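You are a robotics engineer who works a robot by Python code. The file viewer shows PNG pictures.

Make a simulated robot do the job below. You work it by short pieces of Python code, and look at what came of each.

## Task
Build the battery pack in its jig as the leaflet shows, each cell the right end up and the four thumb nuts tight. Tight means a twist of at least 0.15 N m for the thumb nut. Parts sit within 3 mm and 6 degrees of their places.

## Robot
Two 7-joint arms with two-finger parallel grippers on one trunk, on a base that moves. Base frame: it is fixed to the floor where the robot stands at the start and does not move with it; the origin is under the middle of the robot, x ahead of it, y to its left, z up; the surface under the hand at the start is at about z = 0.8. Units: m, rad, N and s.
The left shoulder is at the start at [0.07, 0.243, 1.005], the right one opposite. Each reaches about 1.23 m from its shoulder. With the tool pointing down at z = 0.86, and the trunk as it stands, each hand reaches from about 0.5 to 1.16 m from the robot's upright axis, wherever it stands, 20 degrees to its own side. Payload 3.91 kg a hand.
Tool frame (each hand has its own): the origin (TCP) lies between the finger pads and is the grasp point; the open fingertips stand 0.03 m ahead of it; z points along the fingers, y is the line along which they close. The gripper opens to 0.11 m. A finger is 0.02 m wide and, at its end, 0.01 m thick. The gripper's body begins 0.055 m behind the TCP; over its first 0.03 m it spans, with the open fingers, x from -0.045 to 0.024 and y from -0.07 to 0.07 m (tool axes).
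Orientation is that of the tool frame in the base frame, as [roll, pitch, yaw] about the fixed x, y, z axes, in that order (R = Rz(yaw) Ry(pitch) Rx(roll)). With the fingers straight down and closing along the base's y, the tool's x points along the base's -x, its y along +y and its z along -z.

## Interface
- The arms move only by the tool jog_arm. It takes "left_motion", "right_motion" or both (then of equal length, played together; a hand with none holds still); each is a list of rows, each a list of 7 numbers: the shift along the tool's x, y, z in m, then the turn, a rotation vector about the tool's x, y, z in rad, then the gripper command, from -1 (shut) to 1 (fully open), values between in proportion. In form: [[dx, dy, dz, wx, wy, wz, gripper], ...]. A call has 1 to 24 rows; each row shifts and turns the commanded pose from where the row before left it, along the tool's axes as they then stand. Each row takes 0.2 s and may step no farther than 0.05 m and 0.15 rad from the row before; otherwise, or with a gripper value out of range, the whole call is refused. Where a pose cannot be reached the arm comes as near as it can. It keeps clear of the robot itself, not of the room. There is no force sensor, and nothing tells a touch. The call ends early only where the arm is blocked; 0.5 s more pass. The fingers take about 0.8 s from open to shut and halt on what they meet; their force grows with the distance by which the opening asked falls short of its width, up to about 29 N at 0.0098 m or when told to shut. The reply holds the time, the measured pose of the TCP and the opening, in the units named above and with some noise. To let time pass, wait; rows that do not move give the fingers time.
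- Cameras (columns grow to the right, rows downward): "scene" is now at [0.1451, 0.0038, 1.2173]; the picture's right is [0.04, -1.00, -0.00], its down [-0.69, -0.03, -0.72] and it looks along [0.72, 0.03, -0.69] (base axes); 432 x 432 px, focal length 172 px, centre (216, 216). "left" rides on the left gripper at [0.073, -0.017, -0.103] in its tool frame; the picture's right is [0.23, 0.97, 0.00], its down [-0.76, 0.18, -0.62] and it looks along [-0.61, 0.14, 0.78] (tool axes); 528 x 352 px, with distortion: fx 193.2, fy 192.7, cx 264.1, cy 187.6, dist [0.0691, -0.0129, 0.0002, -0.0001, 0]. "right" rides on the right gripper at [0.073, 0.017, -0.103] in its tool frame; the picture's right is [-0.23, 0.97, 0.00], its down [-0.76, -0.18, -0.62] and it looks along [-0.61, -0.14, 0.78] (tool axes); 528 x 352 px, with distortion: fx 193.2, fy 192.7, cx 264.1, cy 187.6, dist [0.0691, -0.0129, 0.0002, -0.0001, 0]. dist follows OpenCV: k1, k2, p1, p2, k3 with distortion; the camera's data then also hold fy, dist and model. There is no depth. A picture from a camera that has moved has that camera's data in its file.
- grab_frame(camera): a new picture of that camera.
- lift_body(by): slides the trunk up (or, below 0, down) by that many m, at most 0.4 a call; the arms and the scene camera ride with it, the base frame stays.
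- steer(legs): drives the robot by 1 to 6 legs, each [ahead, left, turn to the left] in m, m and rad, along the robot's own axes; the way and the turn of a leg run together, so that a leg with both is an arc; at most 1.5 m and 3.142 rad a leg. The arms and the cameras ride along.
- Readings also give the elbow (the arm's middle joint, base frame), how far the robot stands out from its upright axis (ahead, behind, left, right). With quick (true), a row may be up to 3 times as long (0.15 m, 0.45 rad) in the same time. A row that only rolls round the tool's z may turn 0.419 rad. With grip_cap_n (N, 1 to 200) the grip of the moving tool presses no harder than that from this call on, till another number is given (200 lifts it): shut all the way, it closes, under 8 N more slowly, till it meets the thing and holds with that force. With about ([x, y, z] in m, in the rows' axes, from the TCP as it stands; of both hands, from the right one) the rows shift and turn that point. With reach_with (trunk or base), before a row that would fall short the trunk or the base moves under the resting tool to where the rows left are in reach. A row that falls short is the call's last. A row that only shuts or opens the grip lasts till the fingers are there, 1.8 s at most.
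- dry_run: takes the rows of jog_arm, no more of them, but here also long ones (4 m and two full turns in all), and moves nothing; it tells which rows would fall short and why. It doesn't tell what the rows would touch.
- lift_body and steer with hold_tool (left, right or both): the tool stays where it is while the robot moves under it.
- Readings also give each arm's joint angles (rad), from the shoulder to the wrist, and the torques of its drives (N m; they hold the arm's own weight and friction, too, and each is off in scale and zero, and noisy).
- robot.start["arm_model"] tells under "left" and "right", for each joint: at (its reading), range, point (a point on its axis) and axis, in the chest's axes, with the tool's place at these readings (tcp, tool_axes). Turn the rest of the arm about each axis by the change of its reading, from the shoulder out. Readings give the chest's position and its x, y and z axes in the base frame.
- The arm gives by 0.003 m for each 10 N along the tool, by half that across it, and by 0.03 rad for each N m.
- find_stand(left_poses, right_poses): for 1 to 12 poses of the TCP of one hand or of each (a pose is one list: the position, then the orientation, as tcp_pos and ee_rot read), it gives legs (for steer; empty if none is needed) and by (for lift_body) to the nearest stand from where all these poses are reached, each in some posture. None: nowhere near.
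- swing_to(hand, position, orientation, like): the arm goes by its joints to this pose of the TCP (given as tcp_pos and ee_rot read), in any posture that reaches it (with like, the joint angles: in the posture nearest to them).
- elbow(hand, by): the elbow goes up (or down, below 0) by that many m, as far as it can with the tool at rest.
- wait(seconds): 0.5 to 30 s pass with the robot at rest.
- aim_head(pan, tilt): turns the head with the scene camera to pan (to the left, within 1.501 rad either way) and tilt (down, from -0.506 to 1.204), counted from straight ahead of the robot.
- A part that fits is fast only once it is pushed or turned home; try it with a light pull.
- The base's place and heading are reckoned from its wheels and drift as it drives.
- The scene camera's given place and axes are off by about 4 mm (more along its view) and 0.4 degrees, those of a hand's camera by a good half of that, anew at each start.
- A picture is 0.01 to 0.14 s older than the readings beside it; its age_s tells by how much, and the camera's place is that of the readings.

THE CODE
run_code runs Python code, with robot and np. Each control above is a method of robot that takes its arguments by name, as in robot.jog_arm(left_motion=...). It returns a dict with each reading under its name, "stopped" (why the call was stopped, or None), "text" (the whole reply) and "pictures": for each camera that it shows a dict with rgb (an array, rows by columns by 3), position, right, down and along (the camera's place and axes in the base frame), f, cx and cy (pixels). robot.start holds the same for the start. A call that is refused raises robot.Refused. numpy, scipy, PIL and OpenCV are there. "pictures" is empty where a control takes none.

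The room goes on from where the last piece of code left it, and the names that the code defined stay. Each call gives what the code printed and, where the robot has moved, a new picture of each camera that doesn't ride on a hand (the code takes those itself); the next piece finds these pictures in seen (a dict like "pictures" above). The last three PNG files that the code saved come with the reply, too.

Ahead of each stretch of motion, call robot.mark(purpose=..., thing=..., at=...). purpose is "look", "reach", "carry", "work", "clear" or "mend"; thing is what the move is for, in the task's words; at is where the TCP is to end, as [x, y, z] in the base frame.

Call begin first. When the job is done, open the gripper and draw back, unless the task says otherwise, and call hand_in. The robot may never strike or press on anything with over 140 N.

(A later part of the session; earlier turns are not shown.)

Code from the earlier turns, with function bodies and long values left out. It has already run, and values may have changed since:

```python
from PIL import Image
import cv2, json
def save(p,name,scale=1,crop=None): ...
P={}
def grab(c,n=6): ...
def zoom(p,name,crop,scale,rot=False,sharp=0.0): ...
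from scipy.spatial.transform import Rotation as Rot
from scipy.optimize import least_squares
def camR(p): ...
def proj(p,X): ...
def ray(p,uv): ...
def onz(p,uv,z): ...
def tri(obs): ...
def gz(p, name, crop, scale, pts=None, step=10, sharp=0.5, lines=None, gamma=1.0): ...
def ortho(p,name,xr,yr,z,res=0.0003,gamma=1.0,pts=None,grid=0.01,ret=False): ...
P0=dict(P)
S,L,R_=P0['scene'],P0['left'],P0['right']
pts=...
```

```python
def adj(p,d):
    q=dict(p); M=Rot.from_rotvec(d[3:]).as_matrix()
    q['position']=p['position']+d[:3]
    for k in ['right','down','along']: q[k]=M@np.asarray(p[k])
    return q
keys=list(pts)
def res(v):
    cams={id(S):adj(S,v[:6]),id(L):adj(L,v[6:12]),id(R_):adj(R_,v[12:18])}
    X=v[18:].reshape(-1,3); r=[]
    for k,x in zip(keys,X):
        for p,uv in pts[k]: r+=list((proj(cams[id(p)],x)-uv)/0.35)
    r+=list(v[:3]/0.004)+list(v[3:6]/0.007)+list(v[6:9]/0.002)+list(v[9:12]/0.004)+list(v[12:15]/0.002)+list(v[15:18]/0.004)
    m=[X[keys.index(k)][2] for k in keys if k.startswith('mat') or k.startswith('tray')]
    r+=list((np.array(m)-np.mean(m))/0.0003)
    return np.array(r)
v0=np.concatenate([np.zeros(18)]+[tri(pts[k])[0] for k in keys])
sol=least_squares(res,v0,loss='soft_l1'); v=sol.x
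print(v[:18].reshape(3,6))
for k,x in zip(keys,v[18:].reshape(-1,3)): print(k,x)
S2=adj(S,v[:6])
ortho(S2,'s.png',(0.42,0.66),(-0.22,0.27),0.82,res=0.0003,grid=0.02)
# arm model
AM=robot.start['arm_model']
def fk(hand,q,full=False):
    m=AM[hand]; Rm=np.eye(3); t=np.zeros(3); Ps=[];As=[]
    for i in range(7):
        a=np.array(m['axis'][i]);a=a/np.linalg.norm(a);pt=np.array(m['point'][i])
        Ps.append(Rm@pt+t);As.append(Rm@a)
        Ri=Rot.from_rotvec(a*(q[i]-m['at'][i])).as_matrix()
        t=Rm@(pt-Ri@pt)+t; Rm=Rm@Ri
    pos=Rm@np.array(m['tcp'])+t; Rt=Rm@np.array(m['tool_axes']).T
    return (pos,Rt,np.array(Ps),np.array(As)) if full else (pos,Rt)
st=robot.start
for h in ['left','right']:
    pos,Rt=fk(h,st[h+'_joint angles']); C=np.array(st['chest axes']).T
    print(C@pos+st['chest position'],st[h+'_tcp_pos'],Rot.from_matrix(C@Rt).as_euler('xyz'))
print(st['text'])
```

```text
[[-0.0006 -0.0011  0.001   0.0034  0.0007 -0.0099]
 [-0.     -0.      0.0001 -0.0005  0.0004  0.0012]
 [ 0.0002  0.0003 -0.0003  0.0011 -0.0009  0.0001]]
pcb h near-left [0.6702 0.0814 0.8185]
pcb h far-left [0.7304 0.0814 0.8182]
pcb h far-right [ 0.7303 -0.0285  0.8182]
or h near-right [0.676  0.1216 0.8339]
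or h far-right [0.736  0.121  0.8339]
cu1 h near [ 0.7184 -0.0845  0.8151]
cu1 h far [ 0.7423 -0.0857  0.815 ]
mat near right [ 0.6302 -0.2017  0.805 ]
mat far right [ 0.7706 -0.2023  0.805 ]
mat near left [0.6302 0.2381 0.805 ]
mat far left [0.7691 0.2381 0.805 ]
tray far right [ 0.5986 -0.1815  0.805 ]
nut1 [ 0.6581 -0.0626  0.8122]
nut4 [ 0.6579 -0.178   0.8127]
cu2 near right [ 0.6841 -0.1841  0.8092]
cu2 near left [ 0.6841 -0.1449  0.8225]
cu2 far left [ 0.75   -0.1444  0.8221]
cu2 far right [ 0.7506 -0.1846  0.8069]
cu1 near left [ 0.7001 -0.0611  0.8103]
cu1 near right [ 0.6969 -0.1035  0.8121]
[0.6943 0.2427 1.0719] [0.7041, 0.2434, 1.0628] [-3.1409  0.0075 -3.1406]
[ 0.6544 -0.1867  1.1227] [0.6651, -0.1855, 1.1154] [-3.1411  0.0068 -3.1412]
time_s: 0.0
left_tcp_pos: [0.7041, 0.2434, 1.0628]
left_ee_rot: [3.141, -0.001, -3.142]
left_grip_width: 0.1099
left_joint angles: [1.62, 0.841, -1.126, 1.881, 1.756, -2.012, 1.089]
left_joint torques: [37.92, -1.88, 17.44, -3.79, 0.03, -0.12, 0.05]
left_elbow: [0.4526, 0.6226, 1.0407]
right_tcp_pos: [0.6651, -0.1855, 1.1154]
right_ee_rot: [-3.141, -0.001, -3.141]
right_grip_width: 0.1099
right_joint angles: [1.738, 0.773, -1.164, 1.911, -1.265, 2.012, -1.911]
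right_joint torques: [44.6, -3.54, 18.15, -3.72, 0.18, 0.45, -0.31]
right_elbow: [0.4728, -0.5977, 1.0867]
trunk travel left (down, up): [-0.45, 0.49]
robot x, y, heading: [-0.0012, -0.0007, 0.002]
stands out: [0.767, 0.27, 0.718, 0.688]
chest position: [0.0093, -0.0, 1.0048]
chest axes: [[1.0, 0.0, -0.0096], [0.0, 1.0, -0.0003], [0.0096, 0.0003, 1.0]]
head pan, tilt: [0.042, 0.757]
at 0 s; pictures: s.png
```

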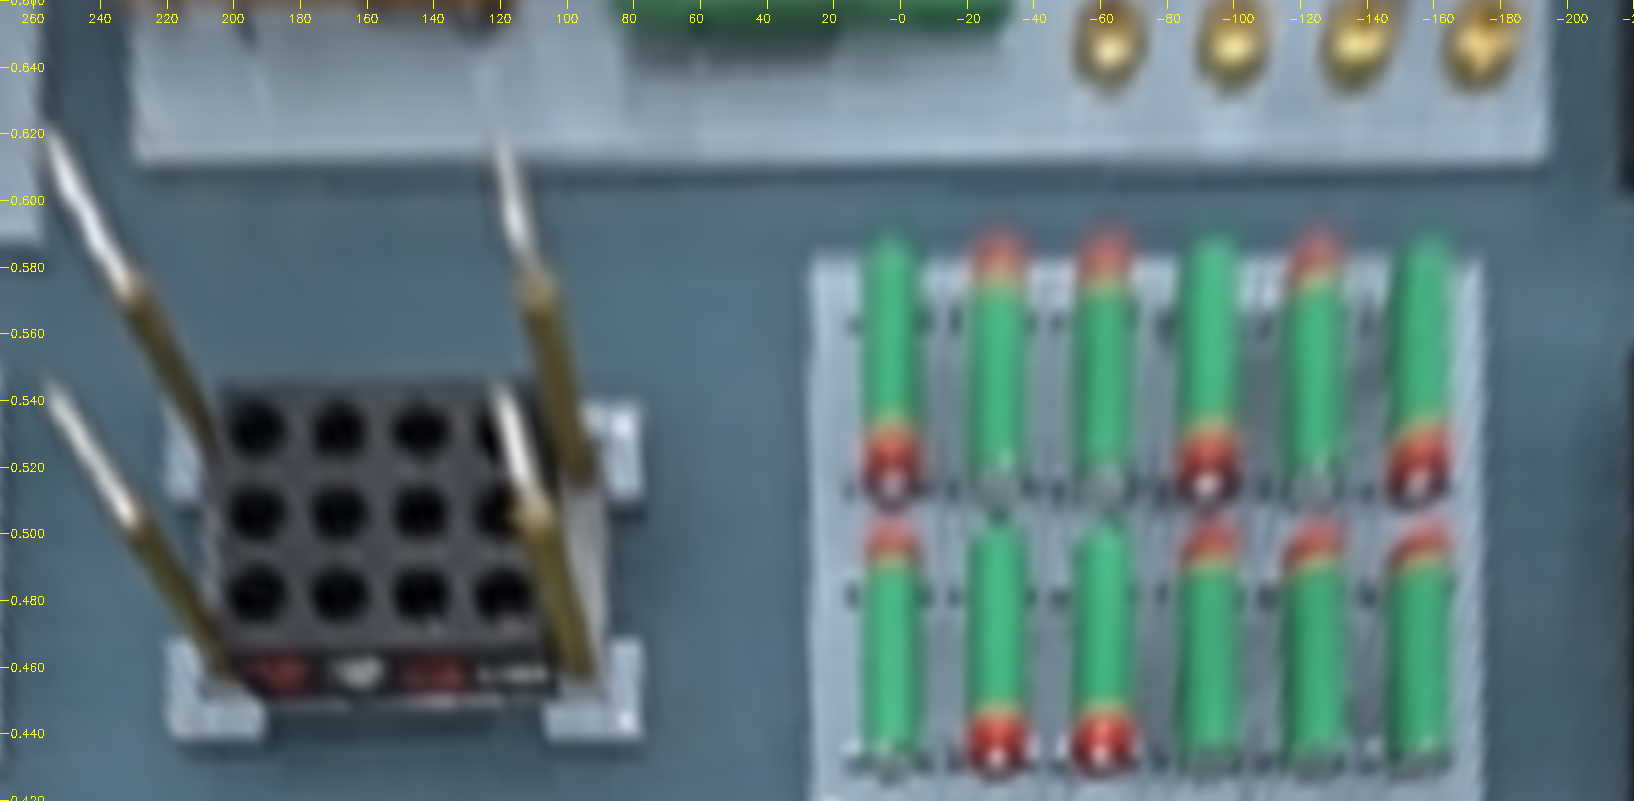

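```python
import time
def Rz(a): return Rot.from_euler('z',a,degrees=True).as_matrix()
def Ry(a): return Rot.from_euler('y',a,degrees=True).as_matrix()
def Rx(a): return Rot.from_euler('x',a,degrees=True).as_matrix()
RD=np.diag([-1.,1,-1])
def ori(yaw,tilt):  # tilt>0: fingers point towards the side away from the camera (camera underneath)
    return Rz(yaw)@Ry(-tilt)@RD
print(ori(0,45))
def ik(hand,pos,Rt,q0,chest,it=60,null=0.3):
    q=np.array(q0,float); rg=np.array(AM[hand]['range']); mid=rg.mean(1); half=(rg[:,1]-rg[:,0])/2
    p=np.asarray(pos)-chest
    for i in range(it):
        x,Rr,Ps,As=fk(hand,q,True)
        e=np.concatenate([p-x,0.3*Rot.from_matrix(Rt@Rr.T).as_rotvec()])
        J=np.vstack([np.cross(As,x-Ps).T,0.3*As.T])
        Jp=J.T@np.linalg.inv(J@J.T+1e-5*np.eye(6))
        g=-((q-mid)/half)**7*null*0.5
        dq=Jp@e+(np.eye(7)-Jp@J)@g
        n=np.abs(dq).max()
        if n>0.25: dq*=0.25/n
        q=np.clip(q+dq,rg[:,0],rg[:,1])
    x,Rr,Ps,As=fk(hand,q,True)
    err=np.linalg.norm(p-x)+0.3*np.linalg.norm(Rot.from_matrix(Rt@Rr.T).as_rotvec())
    return q,err,np.minimum(q-rg[:,0],rg[:,1]-q).min(),Ps[3]+chest
def bestik(hand,pos,Rt,chest):
    b=None
    for q7 in [-2,0,2]:
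        q0=np.array(st[hand+'_joint angles']);q0[6]=q7
        r=ik(hand,pos,Rt,q0,chest,40)
        s=r[2]-10*r[1]
        if b is None or s>b[0]: b=(s,r)
    return b[1]
poses={'pickB near':((0.51,-0.157,0.84),ori(0,-45)),'pickB far':((0.59,0.0,0.84),ori(0,-45)),
'pickA near':((0.42,-0.157,0.84),ori(180,-45)),'pickA far':((0.51,0.0,0.84),ori(180,-45)),
'place0':((0.47,0.19,0.9),ori(0,45)),'place45':((0.47,0.19,0.9),ori(45,45)),'place90':((0.5,0.18,0.9),ori(90,45)),'place135':((0.5,0.18,0.9),ori(135,45)),
'down jig':((0.475,0.1,0.91),ori(0,0)),'down far':((0.73,-0.08,0.84),ori(0,0))}
for b,h in [(0.1,0.1),(0.2,0),(0.2,0.15),(0.25,0.25),(0.15,0.25)]:
    chest=np.array([0.0193-b,0,0.99+h]); print('--',b,h)
    for k,(p,Rt) in poses.items():
        q,e,m,el=bestik('right',p,Rt,chest); print('%-11s'%k,np.round(q,2),'err %.3f margin %.2f'%(e,m),np.round(el,2))
```

```text
[[-0.7071  0.      0.7071]
 [ 0.      1.      0.    ]
 [-0.7071  0.     -0.7071]]
-- 0.1 0.1
pickB near  [ 1.58  0.74 -1.82  1.86 -0.92  1.7  -2.05] err 0.000 margin 0.31 [ 0.4  -0.58  1.09]
pickB far   [ 1.58  0.41 -1.81  1.56 -0.85  1.69 -2.04] err 0.000 margin 0.32 [ 0.49 -0.43  1.09]
pickA near  [ 1.4   0.94 -1.79  2.51 -2.69  1.62  1.73] err 0.099 margin 0.00 [ 0.32 -0.66  1.03]
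pickA far   [ 1.65  0.49 -1.94  2.33 -2.49  1.56  1.97] err 0.000 margin 0.18 [ 0.47 -0.47  1.12]
place0      [ 1.92  0.03 -1.95  2.15 -2.14  1.5  -0.92] err 0.000 margin 0.37 [ 0.49 -0.22  1.27]
place45     [ 1.58  0.33 -1.72  2.24 -2.4   1.17 -1.81] err 0.000 margin 0.28 [ 0.5  -0.38  1.1 ]
place90     [ 0.76  0.2  -0.82  2.07 -2.02  1.52  2.94] err 0.000 margin 0.06 [ 0.37 -0.32  0.72]
place135    [ 1.33  0.36 -1.41  1.82 -1.11  1.23  2.13] err 0.000 margin 0.70 [ 0.49 -0.4   0.98]
down jig    [ 1.7   0.36 -1.69  2.05 -1.49  1.45 -1.46] err 0.000 margin 0.46 [ 0.49 -0.4   1.16]
down far    [ 1.54  0.56 -1.65  1.62 -1.59  1.48 -2.07] err 0.000 margin 0.53 [ 0.46 -0.5   1.08]
-- 0.2 0
pickB near  [ 1.78  0.63 -1.92  1.62 -0.76  1.82 -2.19] err 0.000 margin 0.19 [ 0.33 -0.53  1.08]
pickB far   [ 1.74  0.3  -1.91  1.28 -0.69  1.84 -2.2 ] err 0.000 margin 0.17 [ 0.4  -0.37  1.07]
pickA near  [ 1.59  0.93 -1.65  2.47 -2.39  1.52  1.58] err 0.000 margin 0.04 [ 0.23 -0.65  1.  ]
pickA far   [ 1.73  0.54 -1.79  2.17 -2.31  1.46  1.73] err 0.000 margin 0.34 [ 0.36 -0.49  1.07]
place0      [ 1.96  0.14 -1.84  1.99 -2.06  1.45 -1.21] err 0.000 margin 0.52 [ 0.38 -0.28  1.19]
place45     [ 1.69  0.37 -1.62  2.06 -2.14  1.07 -2.05] err 0.000 margin 0.46 [ 0.39 -0.4   1.06]
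place90     [ 1.98  0.37 -1.99  1.85 -0.89  0.49  2.66] err 0.000 margin 0.34 [ 0.36 -0.41  1.19]
place135    [ 1.62  0.32 -1.57  1.57 -0.79  1.26  1.93] err 0.000 margin 0.72 [ 0.4  -0.38  1.02]
down jig    [ 1.84  0.35 -1.68  1.83 -1.32  1.49 -1.68] err 0.000 margin 0.51 [ 0.38 -0.39  1.13]
down far    [ 1.66  0.44 -1.66  1.32 -1.47  1.55 -2.26] err 0.000 margin 0.46 [ 0.38 -0.44  1.04]
-- 0.2 0.15
pickB near  [ 1.55  0.61 -1.88  1.57 -0.95  1.74 -2.23] err 0.000 margin 0.26 [ 0.34 -0.53  1.13]
pickB far   [ 1.54  0.29 -1.87  1.22 -0.87  1.77 -2.24] err 0.000 margin 0.24 [ 0.41 -0.36  1.12]
pickA near  [ 1.33  0.91 -1.75  2.4  -2.72  1.45  1.63] err 0.000 margin 0.11 [ 0.23 -0.65  1.05]
pickA far   [ 1.54  0.52 -1.9   2.11 -2.56  1.41  1.81] err 0.000 margin 0.30 [ 0.37 -0.48  1.12]
place0      [ 1.74  0.11 -1.95  1.97 -2.3   1.46 -1.12] err 0.000 margin 0.51 [ 0.41 -0.27  1.23]
place45     [ 1.51  0.36 -1.74  2.04 -2.41  1.01 -1.97] err 0.000 margin 0.45 [ 0.4  -0.4   1.11]
place90     [ 1.05  0.38 -1.17  1.83 -1.78  1.11  2.85] err 0.000 margin 0.15 [ 0.34 -0.41  0.9 ]
place135    [ 1.41  0.31 -1.57  1.55 -0.97  1.22  1.87] err 0.000 margin 0.72 [ 0.4  -0.37  1.06]
down jig    [ 1.61  0.35 -1.7   1.84 -1.56  1.45 -1.65] err 0.000 margin 0.56 [ 0.4  -0.39  1.16]
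down far    [ 1.47  0.43 -1.63  1.3  -1.63  1.45 -2.27] err 0.000 margin 0.56 [ 0.38 -0.44  1.09]
-- 0.25 0.25
pickB near  [ 1.42  0.52 -1.86  1.34 -1.05  1.74 -2.36] err 0.000 margin 0.26 [ 0.31 -0.48  1.16]
pickB far   [ 1.4   0.17 -1.86  0.92 -0.98  1.81 -2.41] err 0.000 margin 0.19 [ 0.36 -0.3   1.14]
pickA near  [ 1.22  0.86 -1.78  2.21 -2.86  1.31  1.64] err 0.000 margin 0.01 [ 0.18 -0.63  1.11]
pickA far   [ 1.43  0.48 -1.95  1.93 -2.68  1.29  1.8 ] err 0.000 margin 0.18 [ 0.32 -0.46  1.16]
place0      [ 1.62  0.09 -2.03  1.82 -2.43  1.36 -1.14] err 0.000 margin 0.44 [ 0.37 -0.26  1.25]
place45     [ 1.39  0.35 -1.78  1.88 -2.52  0.89 -2.03] err 0.000 margin 0.35 [ 0.34 -0.39  1.14]
place90     [ 1.02  0.36 -1.25  1.66 -1.74  0.99  2.67] err 0.000 margin 0.33 [ 0.28 -0.4   0.98]
place135    [ 1.29  0.25 -1.56  1.35 -1.04  1.26  1.72] err 0.000 margin 0.66 [ 0.34 -0.34  1.1 ]
down jig    [ 1.45  0.32 -1.7   1.7  -1.7   1.42 -1.75] err 0.000 margin 0.59 [ 0.35 -0.38  1.18]
down far    [ 1.35  0.32 -1.61  1.04 -1.69  1.38 -2.41] err 0.000 margin 0.59 [ 0.34 -0.38  1.13]
-- 0.15 0.25
pickB near  [ 1.38  0.65 -1.82  1.63 -1.09  1.67 -2.19] err 0.000 margin 0.34 [ 0.37 -0.54  1.15]
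pickB far   [ 1.39  0.32 -1.82  1.3  -1.01  1.69 -2.2 ] err 0.000 margin 0.31 [ 0.44 -0.38  1.14]
pickA near  [ 1.26  0.88 -1.95  2.39 -2.86  1.43  1.79] err 0.046 margin 0.00 [ 0.28 -0.64  1.12]
pickA far   [ 1.44  0.47 -2.03  2.12 -2.73  1.43  1.95] err 0.000 margin 0.13 [ 0.42 -0.46  1.17]
place0      [ 1.64  0.04 -2.06  1.99 -2.42  1.49 -0.97] err 0.000 margin 0.44 [ 0.47 -0.23  1.27]
place45     [ 1.35  0.35 -1.79  2.07 -2.64  1.05 -1.9 ] err 0.000 margin 0.23 [ 0.44 -0.39  1.12]
place90     [ 0.74  0.32 -1.01  1.89 -2.01  1.22  2.77] err 0.000 margin 0.23 [ 0.3  -0.38  0.87]
place135    [ 1.27  0.33 -1.59  1.62 -1.11  1.14  1.89] err 0.000 margin 0.73 [ 0.43 -0.38  1.09]
down jig    [ 1.46  0.35 -1.73  1.92 -1.73  1.42 -1.55] err 0.000 margin 0.59 [ 0.45 -0.39  1.18]
down far    [ 1.34  0.47 -1.64  1.4  -1.74  1.38 -2.19] err 0.000 margin 0.63 [ 0.42 -0.46  1.13]
at 0 s; pictures: none, as the robot has not moved
```

```python
robot.mark(purpose='reach',thing='cells',at=[0.445,-0.186,1.115])
r=robot.steer(legs=[[-0.22,0,0]]); print(r['text']); last=r
P1={c:grab(c,12) for c in ['scene','left','right']}
def up(p,name,scale=3,crop=(0,0,528,260),sharp=0.5): zoom(p,name,crop,scale,rot=True,sharp=sharp)
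up(P1['left'],'l.png');up(P1['right'],'r.png')
```

```text
time_s: 2.1
left_tcp_pos: [0.4857, 0.2397, 1.064]
left_ee_rot: [3.141, -0.001, 3.137]
left_grip_width: 0.1099
left_joint angles: [1.62, 0.841, -1.126, 1.883, 1.756, -2.012, 1.089]
left_joint torques: [37.42, -3.87, 17.21, -3.88, 0.06, 0.01, 0.04]
left_elbow: [0.2358, 0.6201, 1.0395]
right_tcp_pos: [0.4453, -0.1899, 1.1169]
right_ee_rot: [-3.14, 0.001, 3.135]
right_grip_width: 0.1099
right_joint angles: [1.738, 0.773, -1.164, 1.911, -1.265, 2.012, -1.911]
right_joint torques: [43.22, -4.58, 17.51, -4.05, 0.08, 0.37, -0.31]
right_elbow: [0.2506, -0.5975, 1.092]
trunk travel left (down, up): [-0.45, 0.49]
robot x, y, heading: [-0.2174, -0.0004, -0.004]
stands out: [0.766, 0.27, 0.719, 0.688]
chest position: [-0.2108, -0.0004, 1.0049]
chest axes: [[1.0, -0.0046, -0.0087], [0.0046, 1.0, -0.0003], [0.0087, 0.0003, 1.0]]
head pan, tilt: [0.042, 0.757]
at 2 s; pictures: scene, l.png, r.png
```

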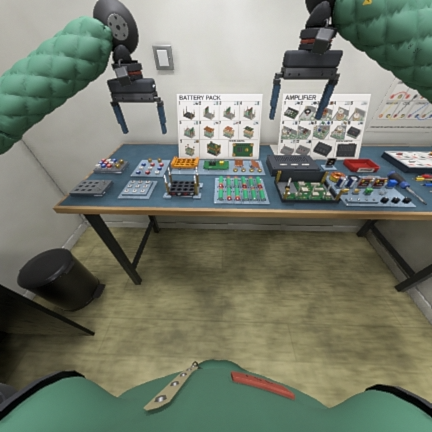

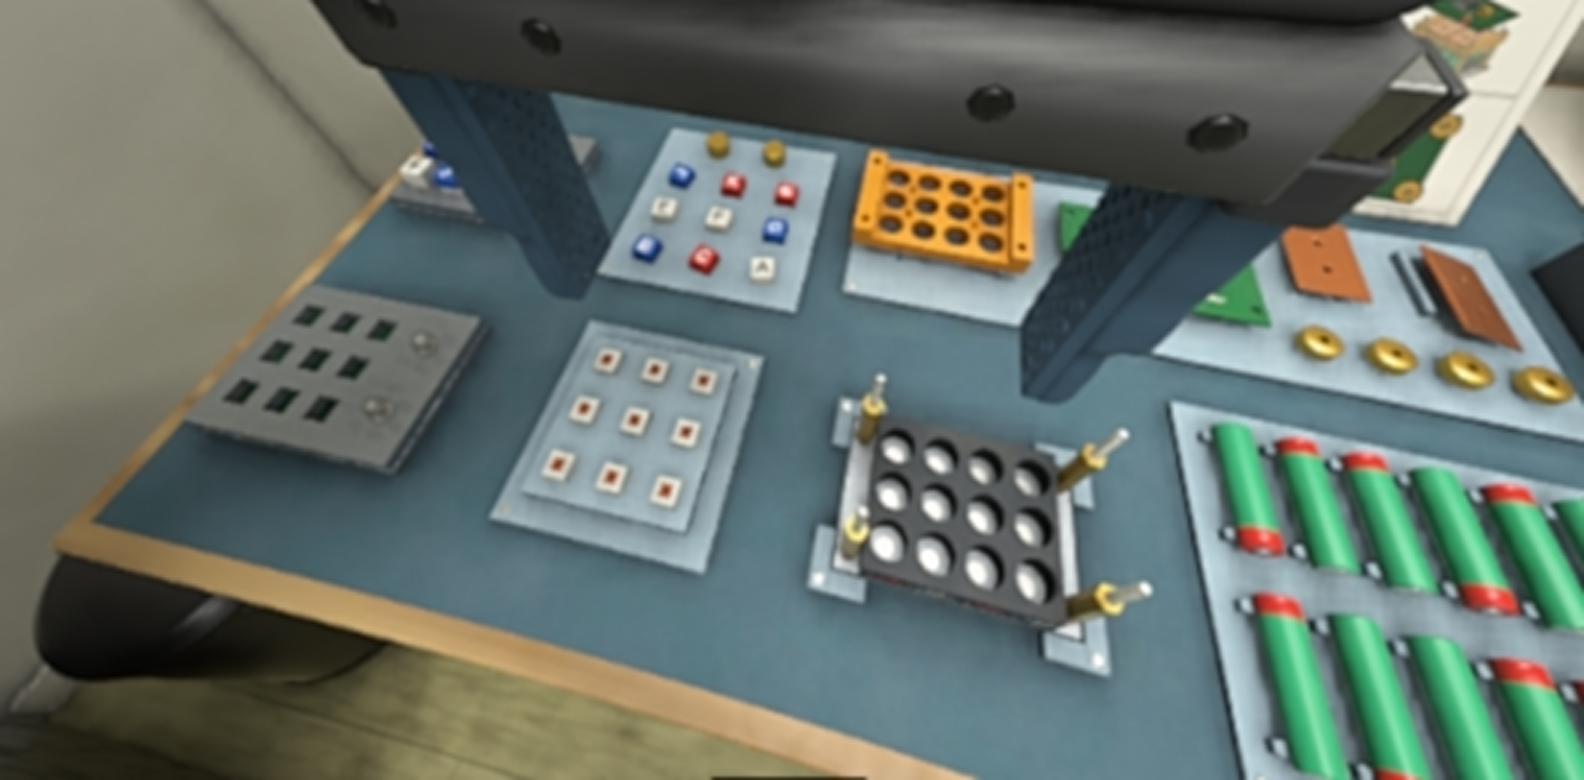

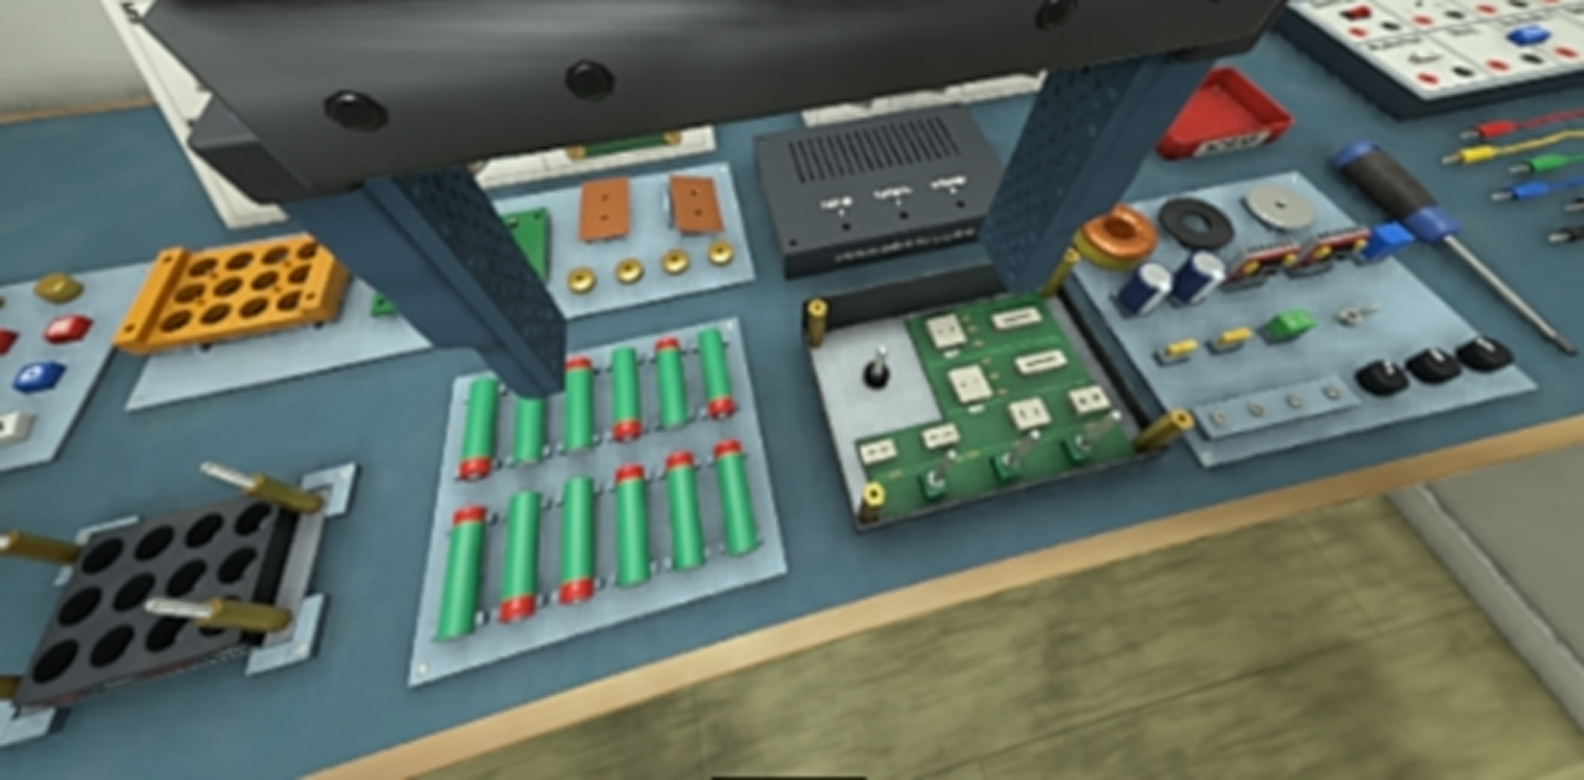

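```python
gz(P1['left'],'l.png',(135,25,275,145),10,gamma=0.8)
gz(P1['right'],'r.png',(395,5,528,120),10,gamma=0.7)
gz(P1['right'],'r2.png',(255,25,400,160),9)
for c in ['left','right']: print({k:v for k,v in P1[c].items() if k not in('rgb','ims')})
```

```text
{'position': array([0.4119, 0.2226, 1.1687]), 'right': array([-0.222 ,  0.9751,  0.0017]), 'down': array([0.7619, 0.1724, 0.6243]), 'along': array([ 0.6085,  0.1399, -0.7811]), 'f': 193.2, 'cx': 264.1, 'cy': 187.6, 'fy': 192.7, 'dist': array([ 0.0691, -0.0129,  0.0002, -0.0001,  0.    ]), 'model': 'radial', 'age_s': 0.044}
{'position': array([ 0.3723, -0.1732,  1.2198]), 'right': array([ 0.2333,  0.9724, -0.0007]), 'down': array([ 0.7603, -0.1821,  0.6235]), 'along': array([ 0.6062, -0.146 , -0.7818]), 'f': 193.2, 'cx': 264.1, 'cy': 187.6, 'fy': 192.7, 'dist': array([ 0.0691, -0.0129,  0.0002, -0.0001,  0.    ]), 'model': 'radial', 'age_s': 0.021}
at 2 s; pictures: l.png, r.png, r2.png
```

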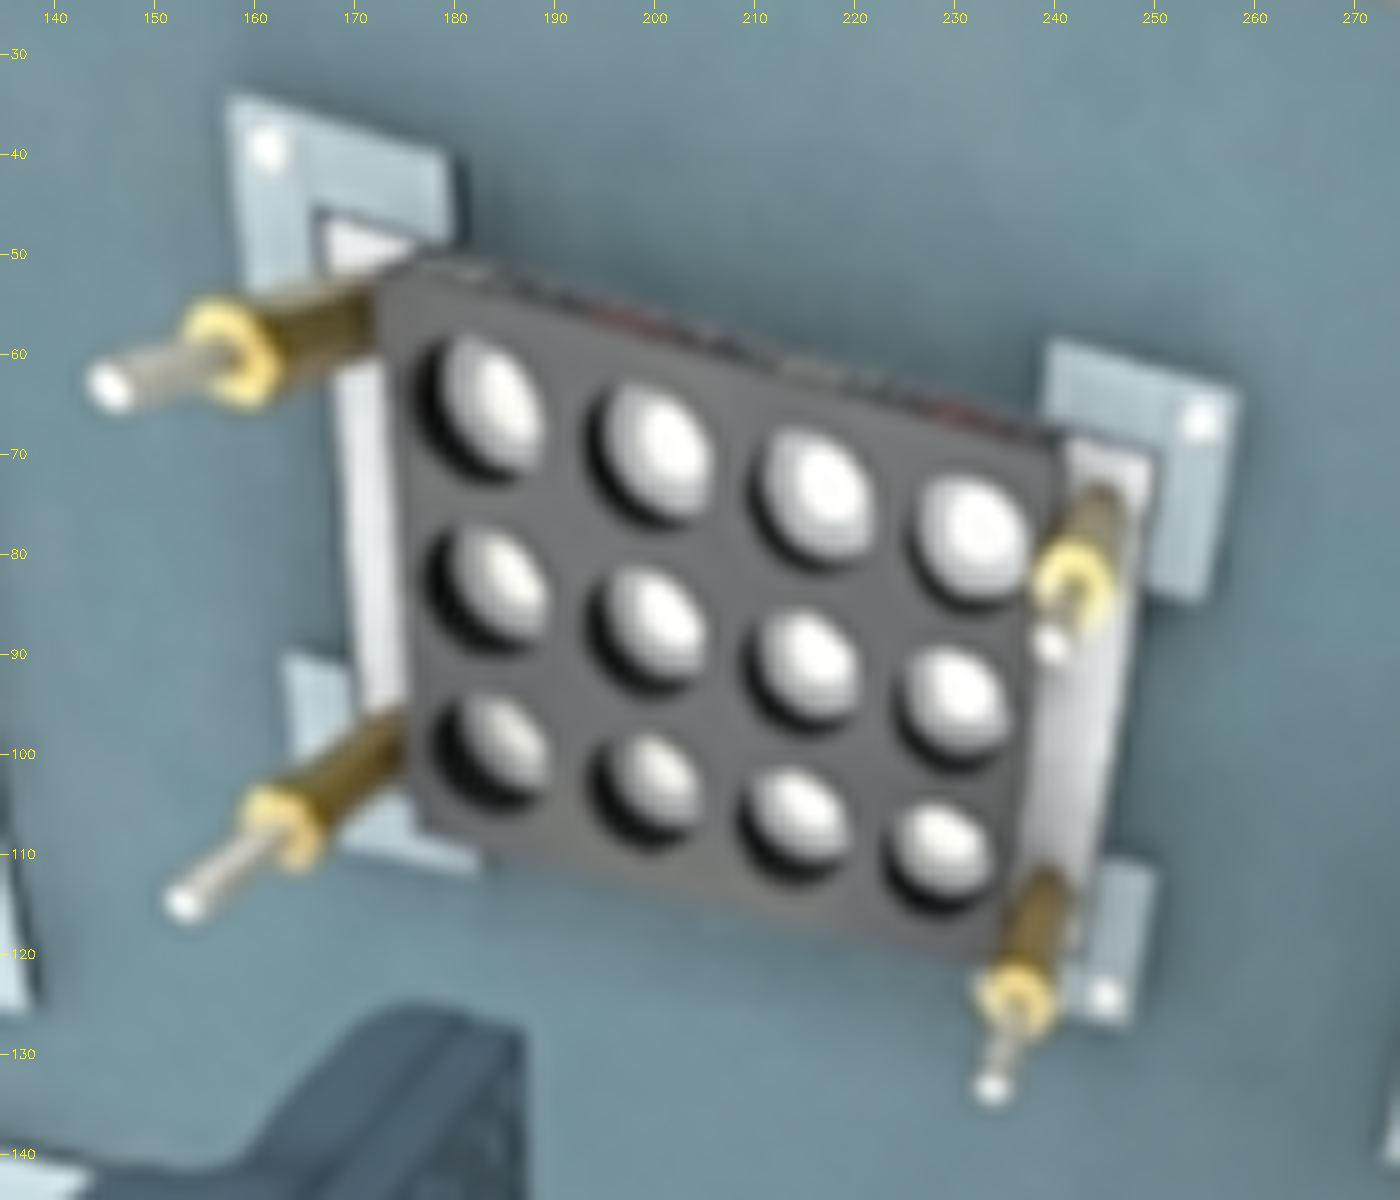

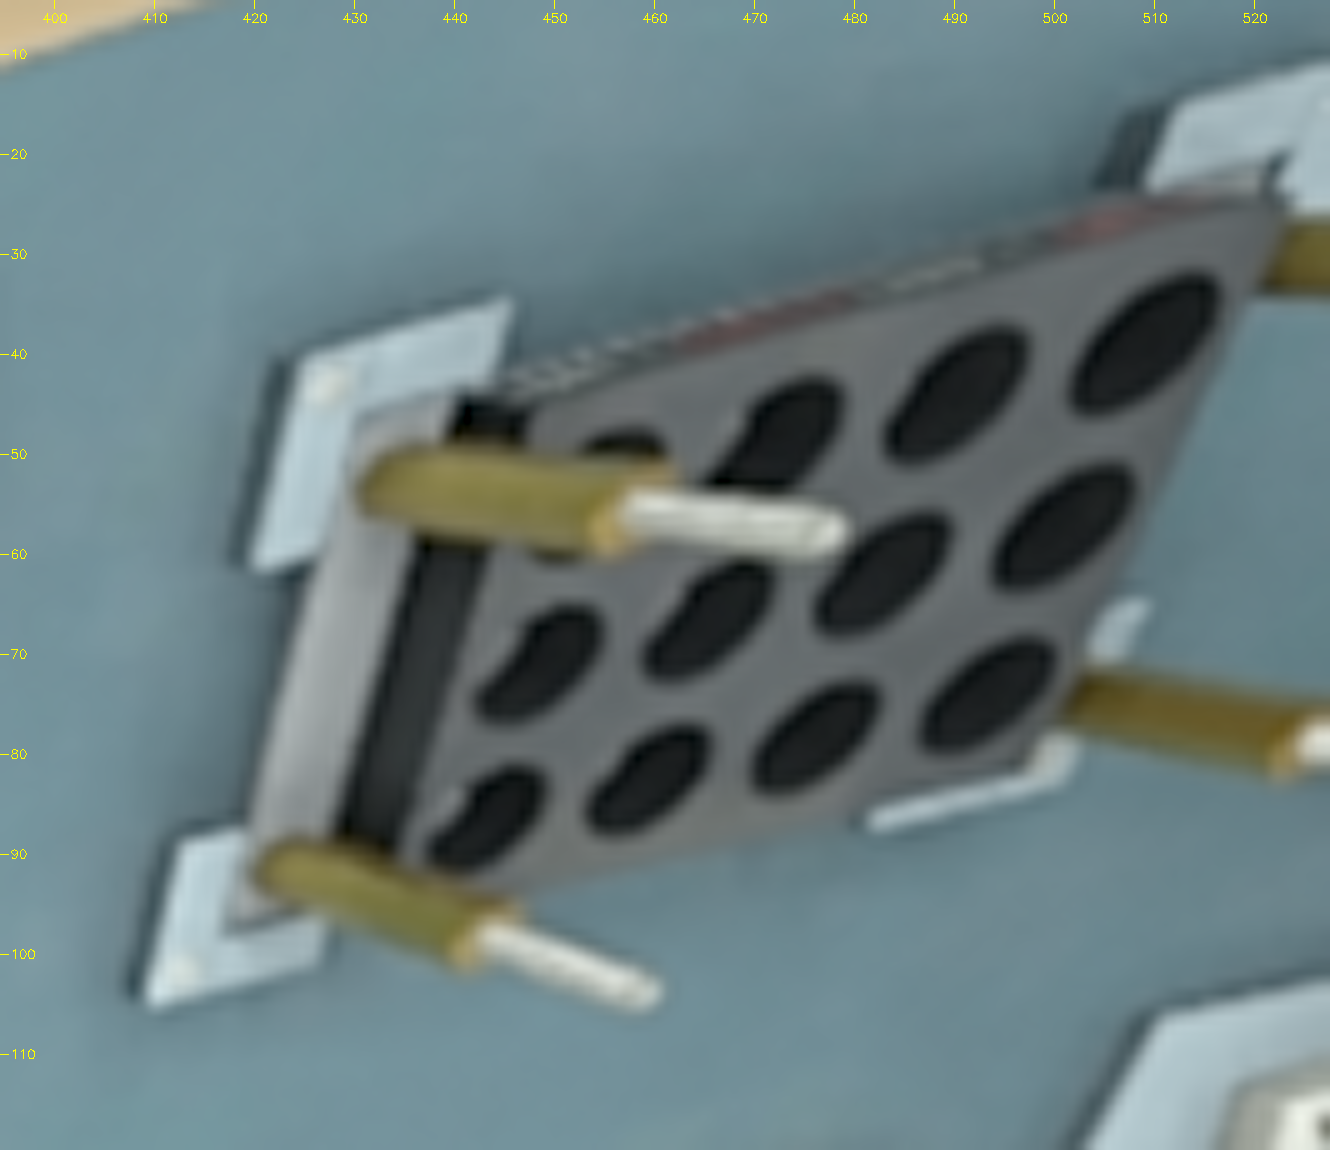

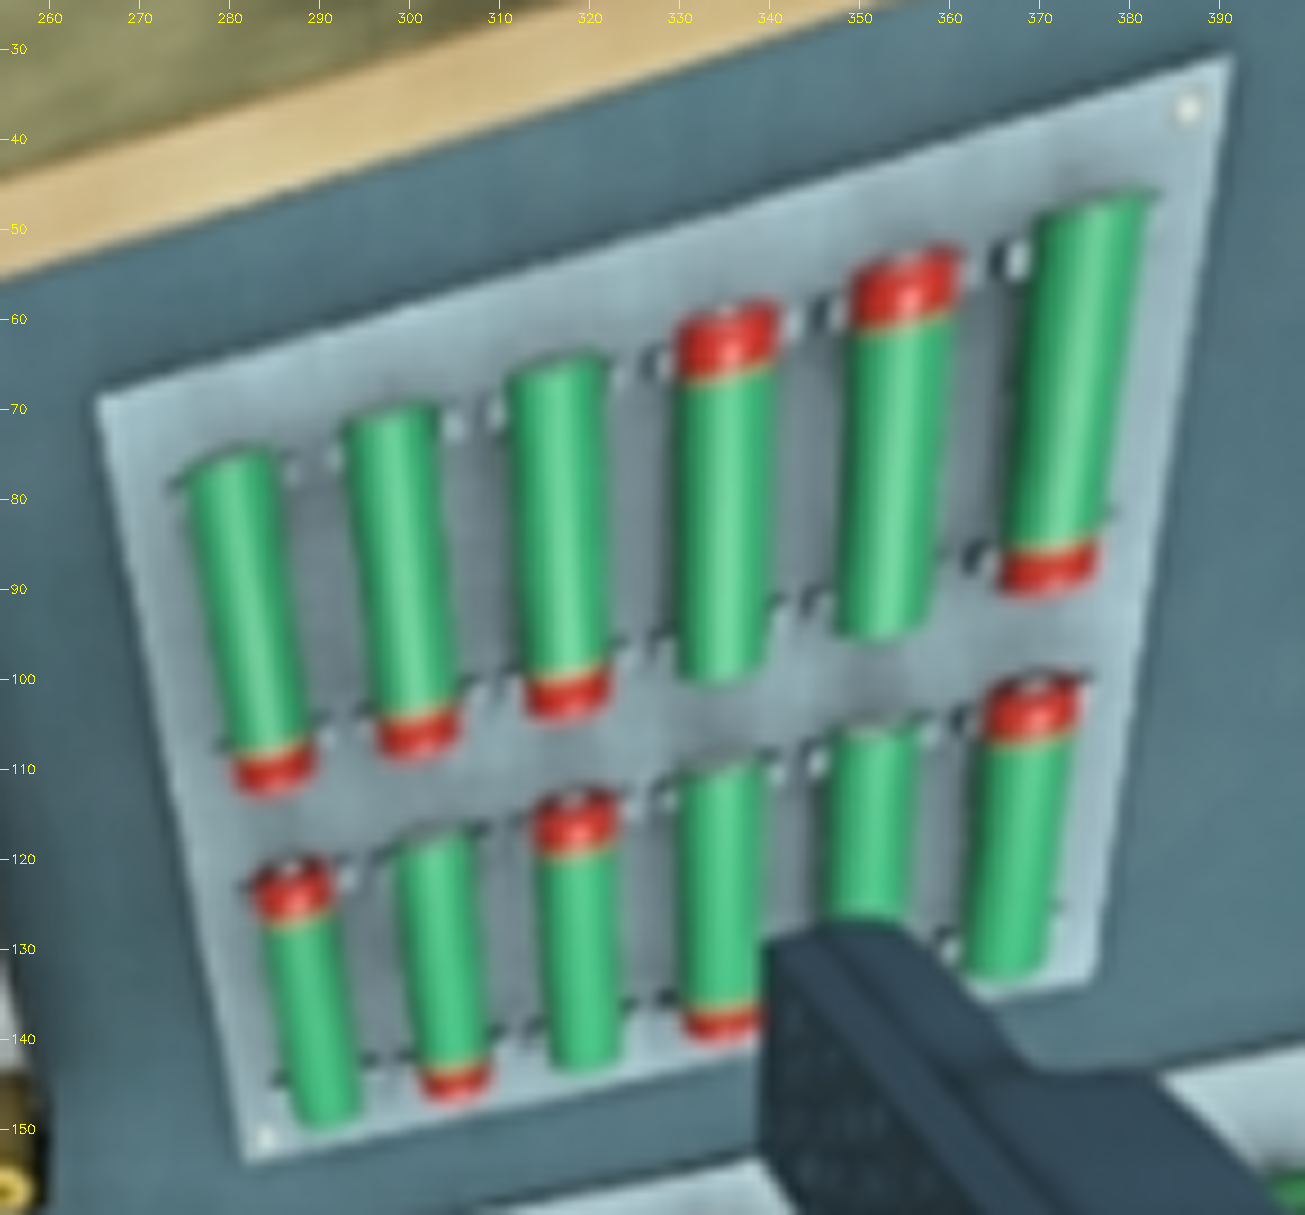

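```python
L,R_=P1['left'],P1['right']
pts1={
'stud NR tip':[(L,(145.5,63.3)),(R_,(477.5,58))],
'stud FR tip':[(L,(153,114.8)),(R_,(459,103.8))],
'brass NR top':[(L,(157.7,60)),(R_,(457.5,55.5))],
'brass FR top':[(L,(163,107.3)),(R_,(443,98.3))],
'brass FL top':[(L,(236.1,124.3)),(R_,(525,79))],
'h00':[(L,(231.3,78.8)),(R_,(509.2,39))],
'h01':[(L,(215.7,74.6)),(R_,(490.2,44))],
'h10':[(L,(229.7,95.6)),(R_,(501,57.2))],
'h11':[(L,(214.7,91.8)),(R_,(482.7,62))],
'h20':[(L,(228.1,110.6)),(R_,(493.4,74))],
'h21':[(L,(213.8,107.2)),(R_,(476.1,78.4))],
'h22':[(L,(198.8,103.7)),(R_,(459.3,82.6))],
'h13':[(L,(183.1,83.6)),(R_,(448.4,71))],
'screw NR':[(L,(161.3,39.3)),(R_,(427.3,43))],
'jig corner NR':[(L,(157.3,34)),(R_,(424.7,40))],
'plate corner NR':[(L,(167,46.3)),(R_,(430.7,46.3))],
'holder corner NR':[(L,(172,50.7)),(R_,(447.3,45.3))],
}
for k,o in pts1.items():
    X,e=tri(o); print(k,X,e)
gz(P1['left'],'l.png',(0,0,150,190),7)
ortho(P1['left'],'o1.png',(0.44,0.57),(0.07,0.24),0.8225,res=0.00015,gamma=0.8)
ortho(P1['right'],'o2.png',(0.41,0.61),(-0.2,0.04),0.82,res=0.0002)
```

```text
stud NR tip [0.4748 0.0957 0.8943] [array([ 0., -0.]), array([-0.,  0.])]
stud FR tip [0.5346 0.0953 0.8938] [array([ 0. , -0.2]), array([-0. ,  0.2])]
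brass NR top [0.4749 0.0955 0.8599] [array([ 0. , -0.2]), array([-0. ,  0.2])]
brass FR top [0.5348 0.0953 0.8599] [array([ 0. , -0.1]), array([-0.,  0.])]
brass FL top [0.5353 0.2049 0.8594] [array([-0. ,  0.1]), array([ 0. , -0.1])]
h00 [0.4804 0.1869 0.8262] [array([-0. ,  0.3]), array([ 0.1, -0.3])]
h01 [0.4805 0.1632 0.8254] [array([-0. ,  0.2]), array([ 0.1, -0.2])]
h10 [0.5044 0.1869 0.8259] [array([-0. ,  0.1]), array([ 0. , -0.2])]
h11 [0.5046 0.1629 0.8253] [array([-0. ,  0.2]), array([ 0. , -0.2])]
h20 [0.5284 0.1867 0.8259] [array([-0. ,  0.2]), array([ 0. , -0.2])]
h21 [0.5287 0.1628 0.8256] [array([-0. ,  0.2]), array([ 0. , -0.2])]
h22 [0.5287 0.1385 0.8258] [array([-0. ,  0.1]), array([ 0. , -0.1])]
h13 [0.5045 0.1149 0.8257] [array([-0. ,  0.1]), array([ 0. , -0.1])]
screw NR [0.4584 0.0821 0.8071] [array([ 0. , -0.3]), array([-0.1,  0.3])]
jig corner NR [0.4535 0.0773 0.8066] [array([ 0. , -0.6]), array([-0.1,  0.5])]
plate corner NR [0.4648 0.0889 0.8067] [array([ 0. , -0.3]), array([-0.1,  0.3])]
holder corner NR [0.4659 0.1017 0.8246] [array([ 0. , -0.1]), array([-0. ,  0.1])]
at 2 s; pictures: l.png, o1.png, o2.png
```

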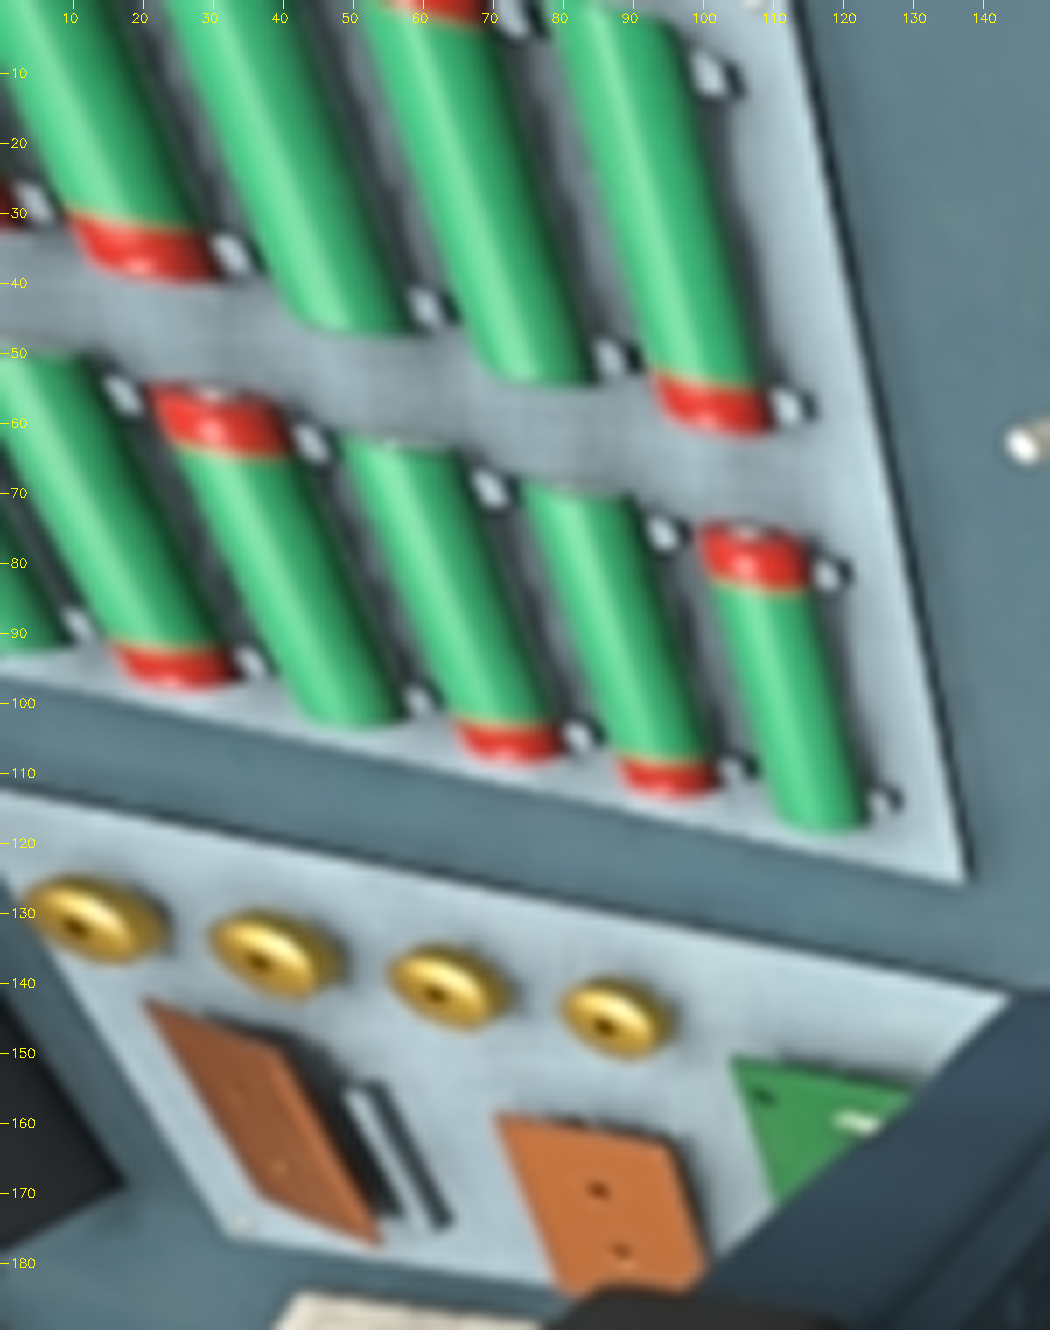

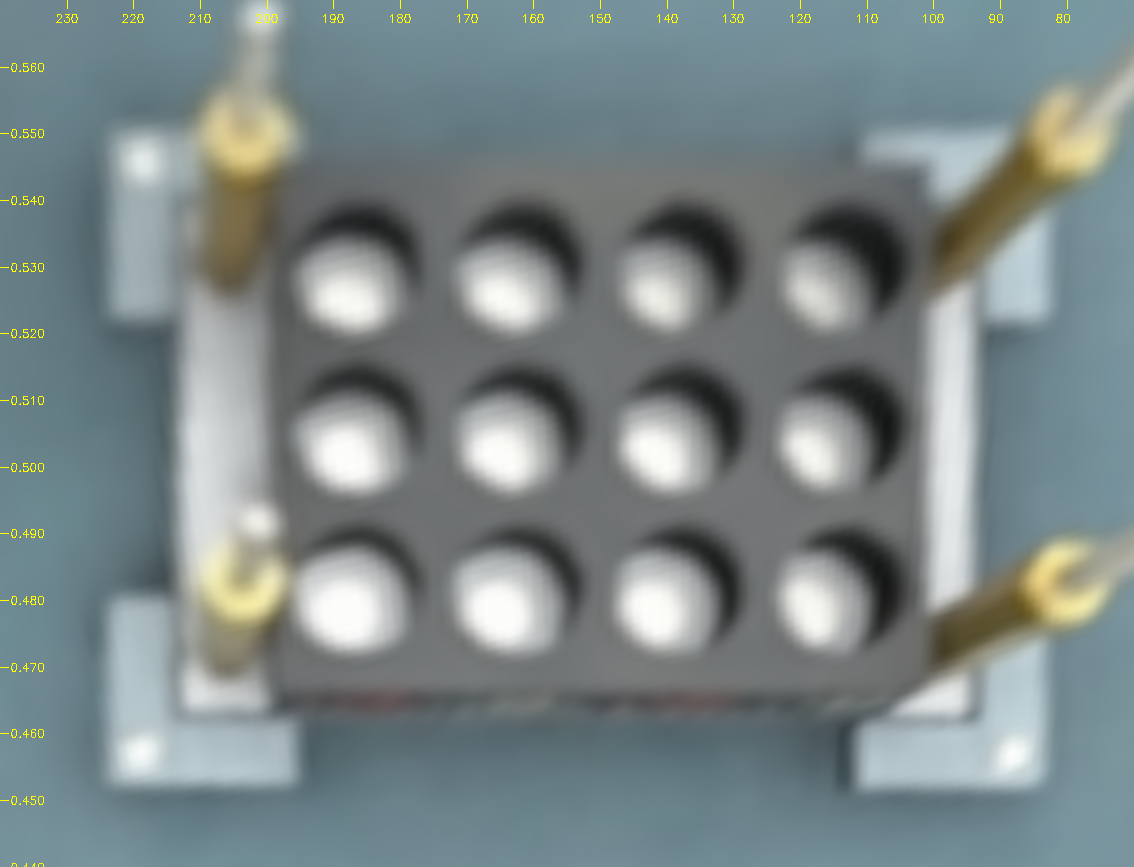

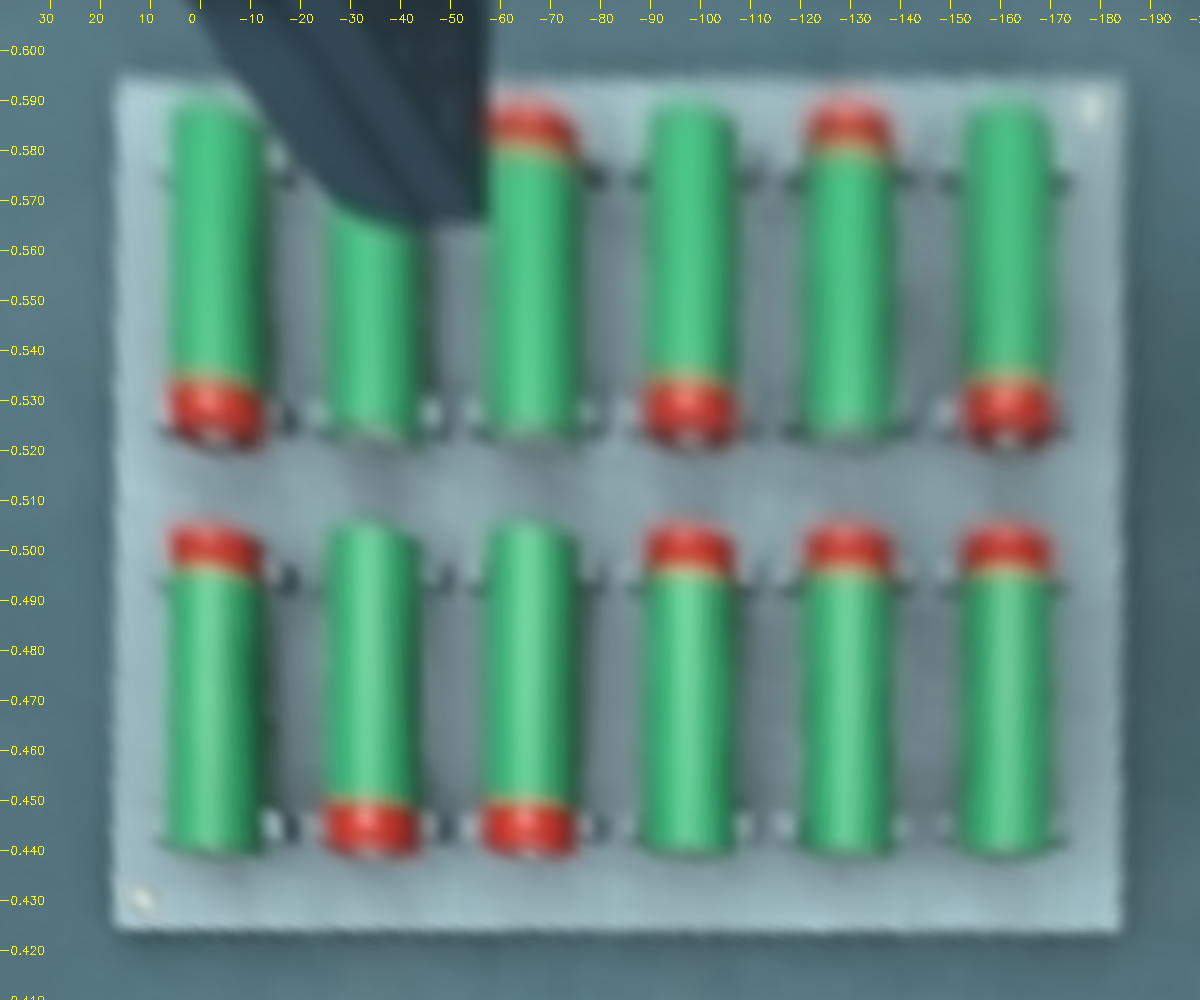

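```python
def cylsil(p,a,b,r,n=2):
    a=np.array(a,float);b=np.array(b,float);d=(b-a)/np.linalg.norm(b-a)
    c=p['position']-a; c=c-(c@d)*d; D=np.linalg.norm(c); u=c/D; w=np.cross(d,u)
    out=[]
    for s in (1,-1):
        o=r*(u*r/D+s*w*np.sqrt(1-(r/D)**2))
        out.append(np.linspace(a,b,n)+o)
    return out
def circ(c,d,r,n=40):
    d=np.array(d,float);d/=np.linalg.norm(d);u=np.cross(d,[0.3,0.5,0.81]);u/=np.linalg.norm(u);w=np.cross(d,u)
    t=np.linspace(0,2*np.pi,n)[:,None]; return np.array(c)+r*(np.cos(t)*u+np.sin(t)*w)
def cyl_lines(p,a,b,r):
    d=np.array(b)-np.array(a)
    return [proj(p,x) for x in cylsil(p,a,b,r,8)]+[proj(p,circ(a,d,r)),proj(p,circ(b,d,r))]
for k,o in {'term far0':[(L,(106.5,75.5)),(R_,(369.5,99.9))],'term far3':[(L,(30,56)),(R_,(318.7,113.2))],
 'tray corner FL':[(L,(137.5,125.5)),(R_,(376,133.5))],'tray screw NL':[(L,(106.7,-1)),(R_,(386.5,36.7))],
 'peg far1 left':[(L,(94.3,75.5)),(R_,(357.5,105.7))],'peg far2 left':[(L,(69.6,69.3)),(R_,(340.7,110))],'peg far3 left':[(L,(44,62.5)),(R_,(324,114))]}.items():
    X,e=tri(o); print(k,X,e)
def celllines(p,zc,x0,x1,y0):
    Ls=[]
    for xc in (x0,x1):
        for j in range(6): Ls+=cyl_lines(p,(xc-0.0325,y0-0.032*j,zc),(xc+0.0325,y0-0.032*j,zc),0.009)
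    return Ls
gz(L,'l.png',(0,0,150,130),8,lines=celllines(L,0.8165,0.4735,0.5555,-0.0005))
gz(R_,'r2.png',(255,25,400,160),9,lines=celllines(R_,0.8165,0.4735,0.5555,-0.0005))
def toolpose(r,h): return np.array(r[h+'_tcp_pos']),Rot.from_euler('xyz',r[h+'_ee_rot']).as_matrix()
def boxlines(p,pos,Rt,lo,hi):
    Ls=[]
    import itertools
    for ax in range(3):
        o=[i for i in range(3) if i!=ax]
        for a,b in itertools.product((0,1),(0,1)):
            A=np.zeros(3);A[o[0]]=(lo,hi)[a][o[0]];A[o[1]]=(lo,hi)[b][o[1]];B=A.copy();A[ax]=lo[ax];B[ax]=hi[ax]
            Ls.append(proj(p,pos+np.linspace(A,B,8)@Rt.T))
    return Ls
pos,Rt=toolpose(last,'right')
gz(R_,'r.png',(130,110,480,260),5,gamma=0.6,lines=boxlines(R_,pos,Rt,(-0.01,0.055,0.0),(0.01,0.065,0.03))+boxlines(R_,pos,Rt,(-0.01,-0.065,0.0),(0.01,-0.055,0.03)))
```

```text
term far0 [ 0.524  -0.0008  0.8143] [array([-0. , -0.5]), array([-0. ,  0.4])]
term far3 [ 0.5241 -0.0962  0.8155] [array([-0. , -0.2]), array([0. , 0.2])]
tray corner FL [0.6025 0.024  0.8051] [array([-0. ,  0.2]), array([-0. , -0.1])]
tray screw NL [0.4331 0.0184 0.8045] [array([-0.1, -0.6]), array([-0.1,  0.5])]
peg far1 left [ 0.5301 -0.0207  0.811 ] [array([-0. , -0.2]), array([0. , 0.2])]
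peg far2 left [ 0.53   -0.0525  0.8117] [array([-0. , -0.2]), array([0. , 0.1])]
peg far3 left [ 0.5298 -0.085   0.8111] [array([-0. , -0.1]), array([0. , 0.1])]
at 2 s; pictures: l.png, r2.png, r.png
```

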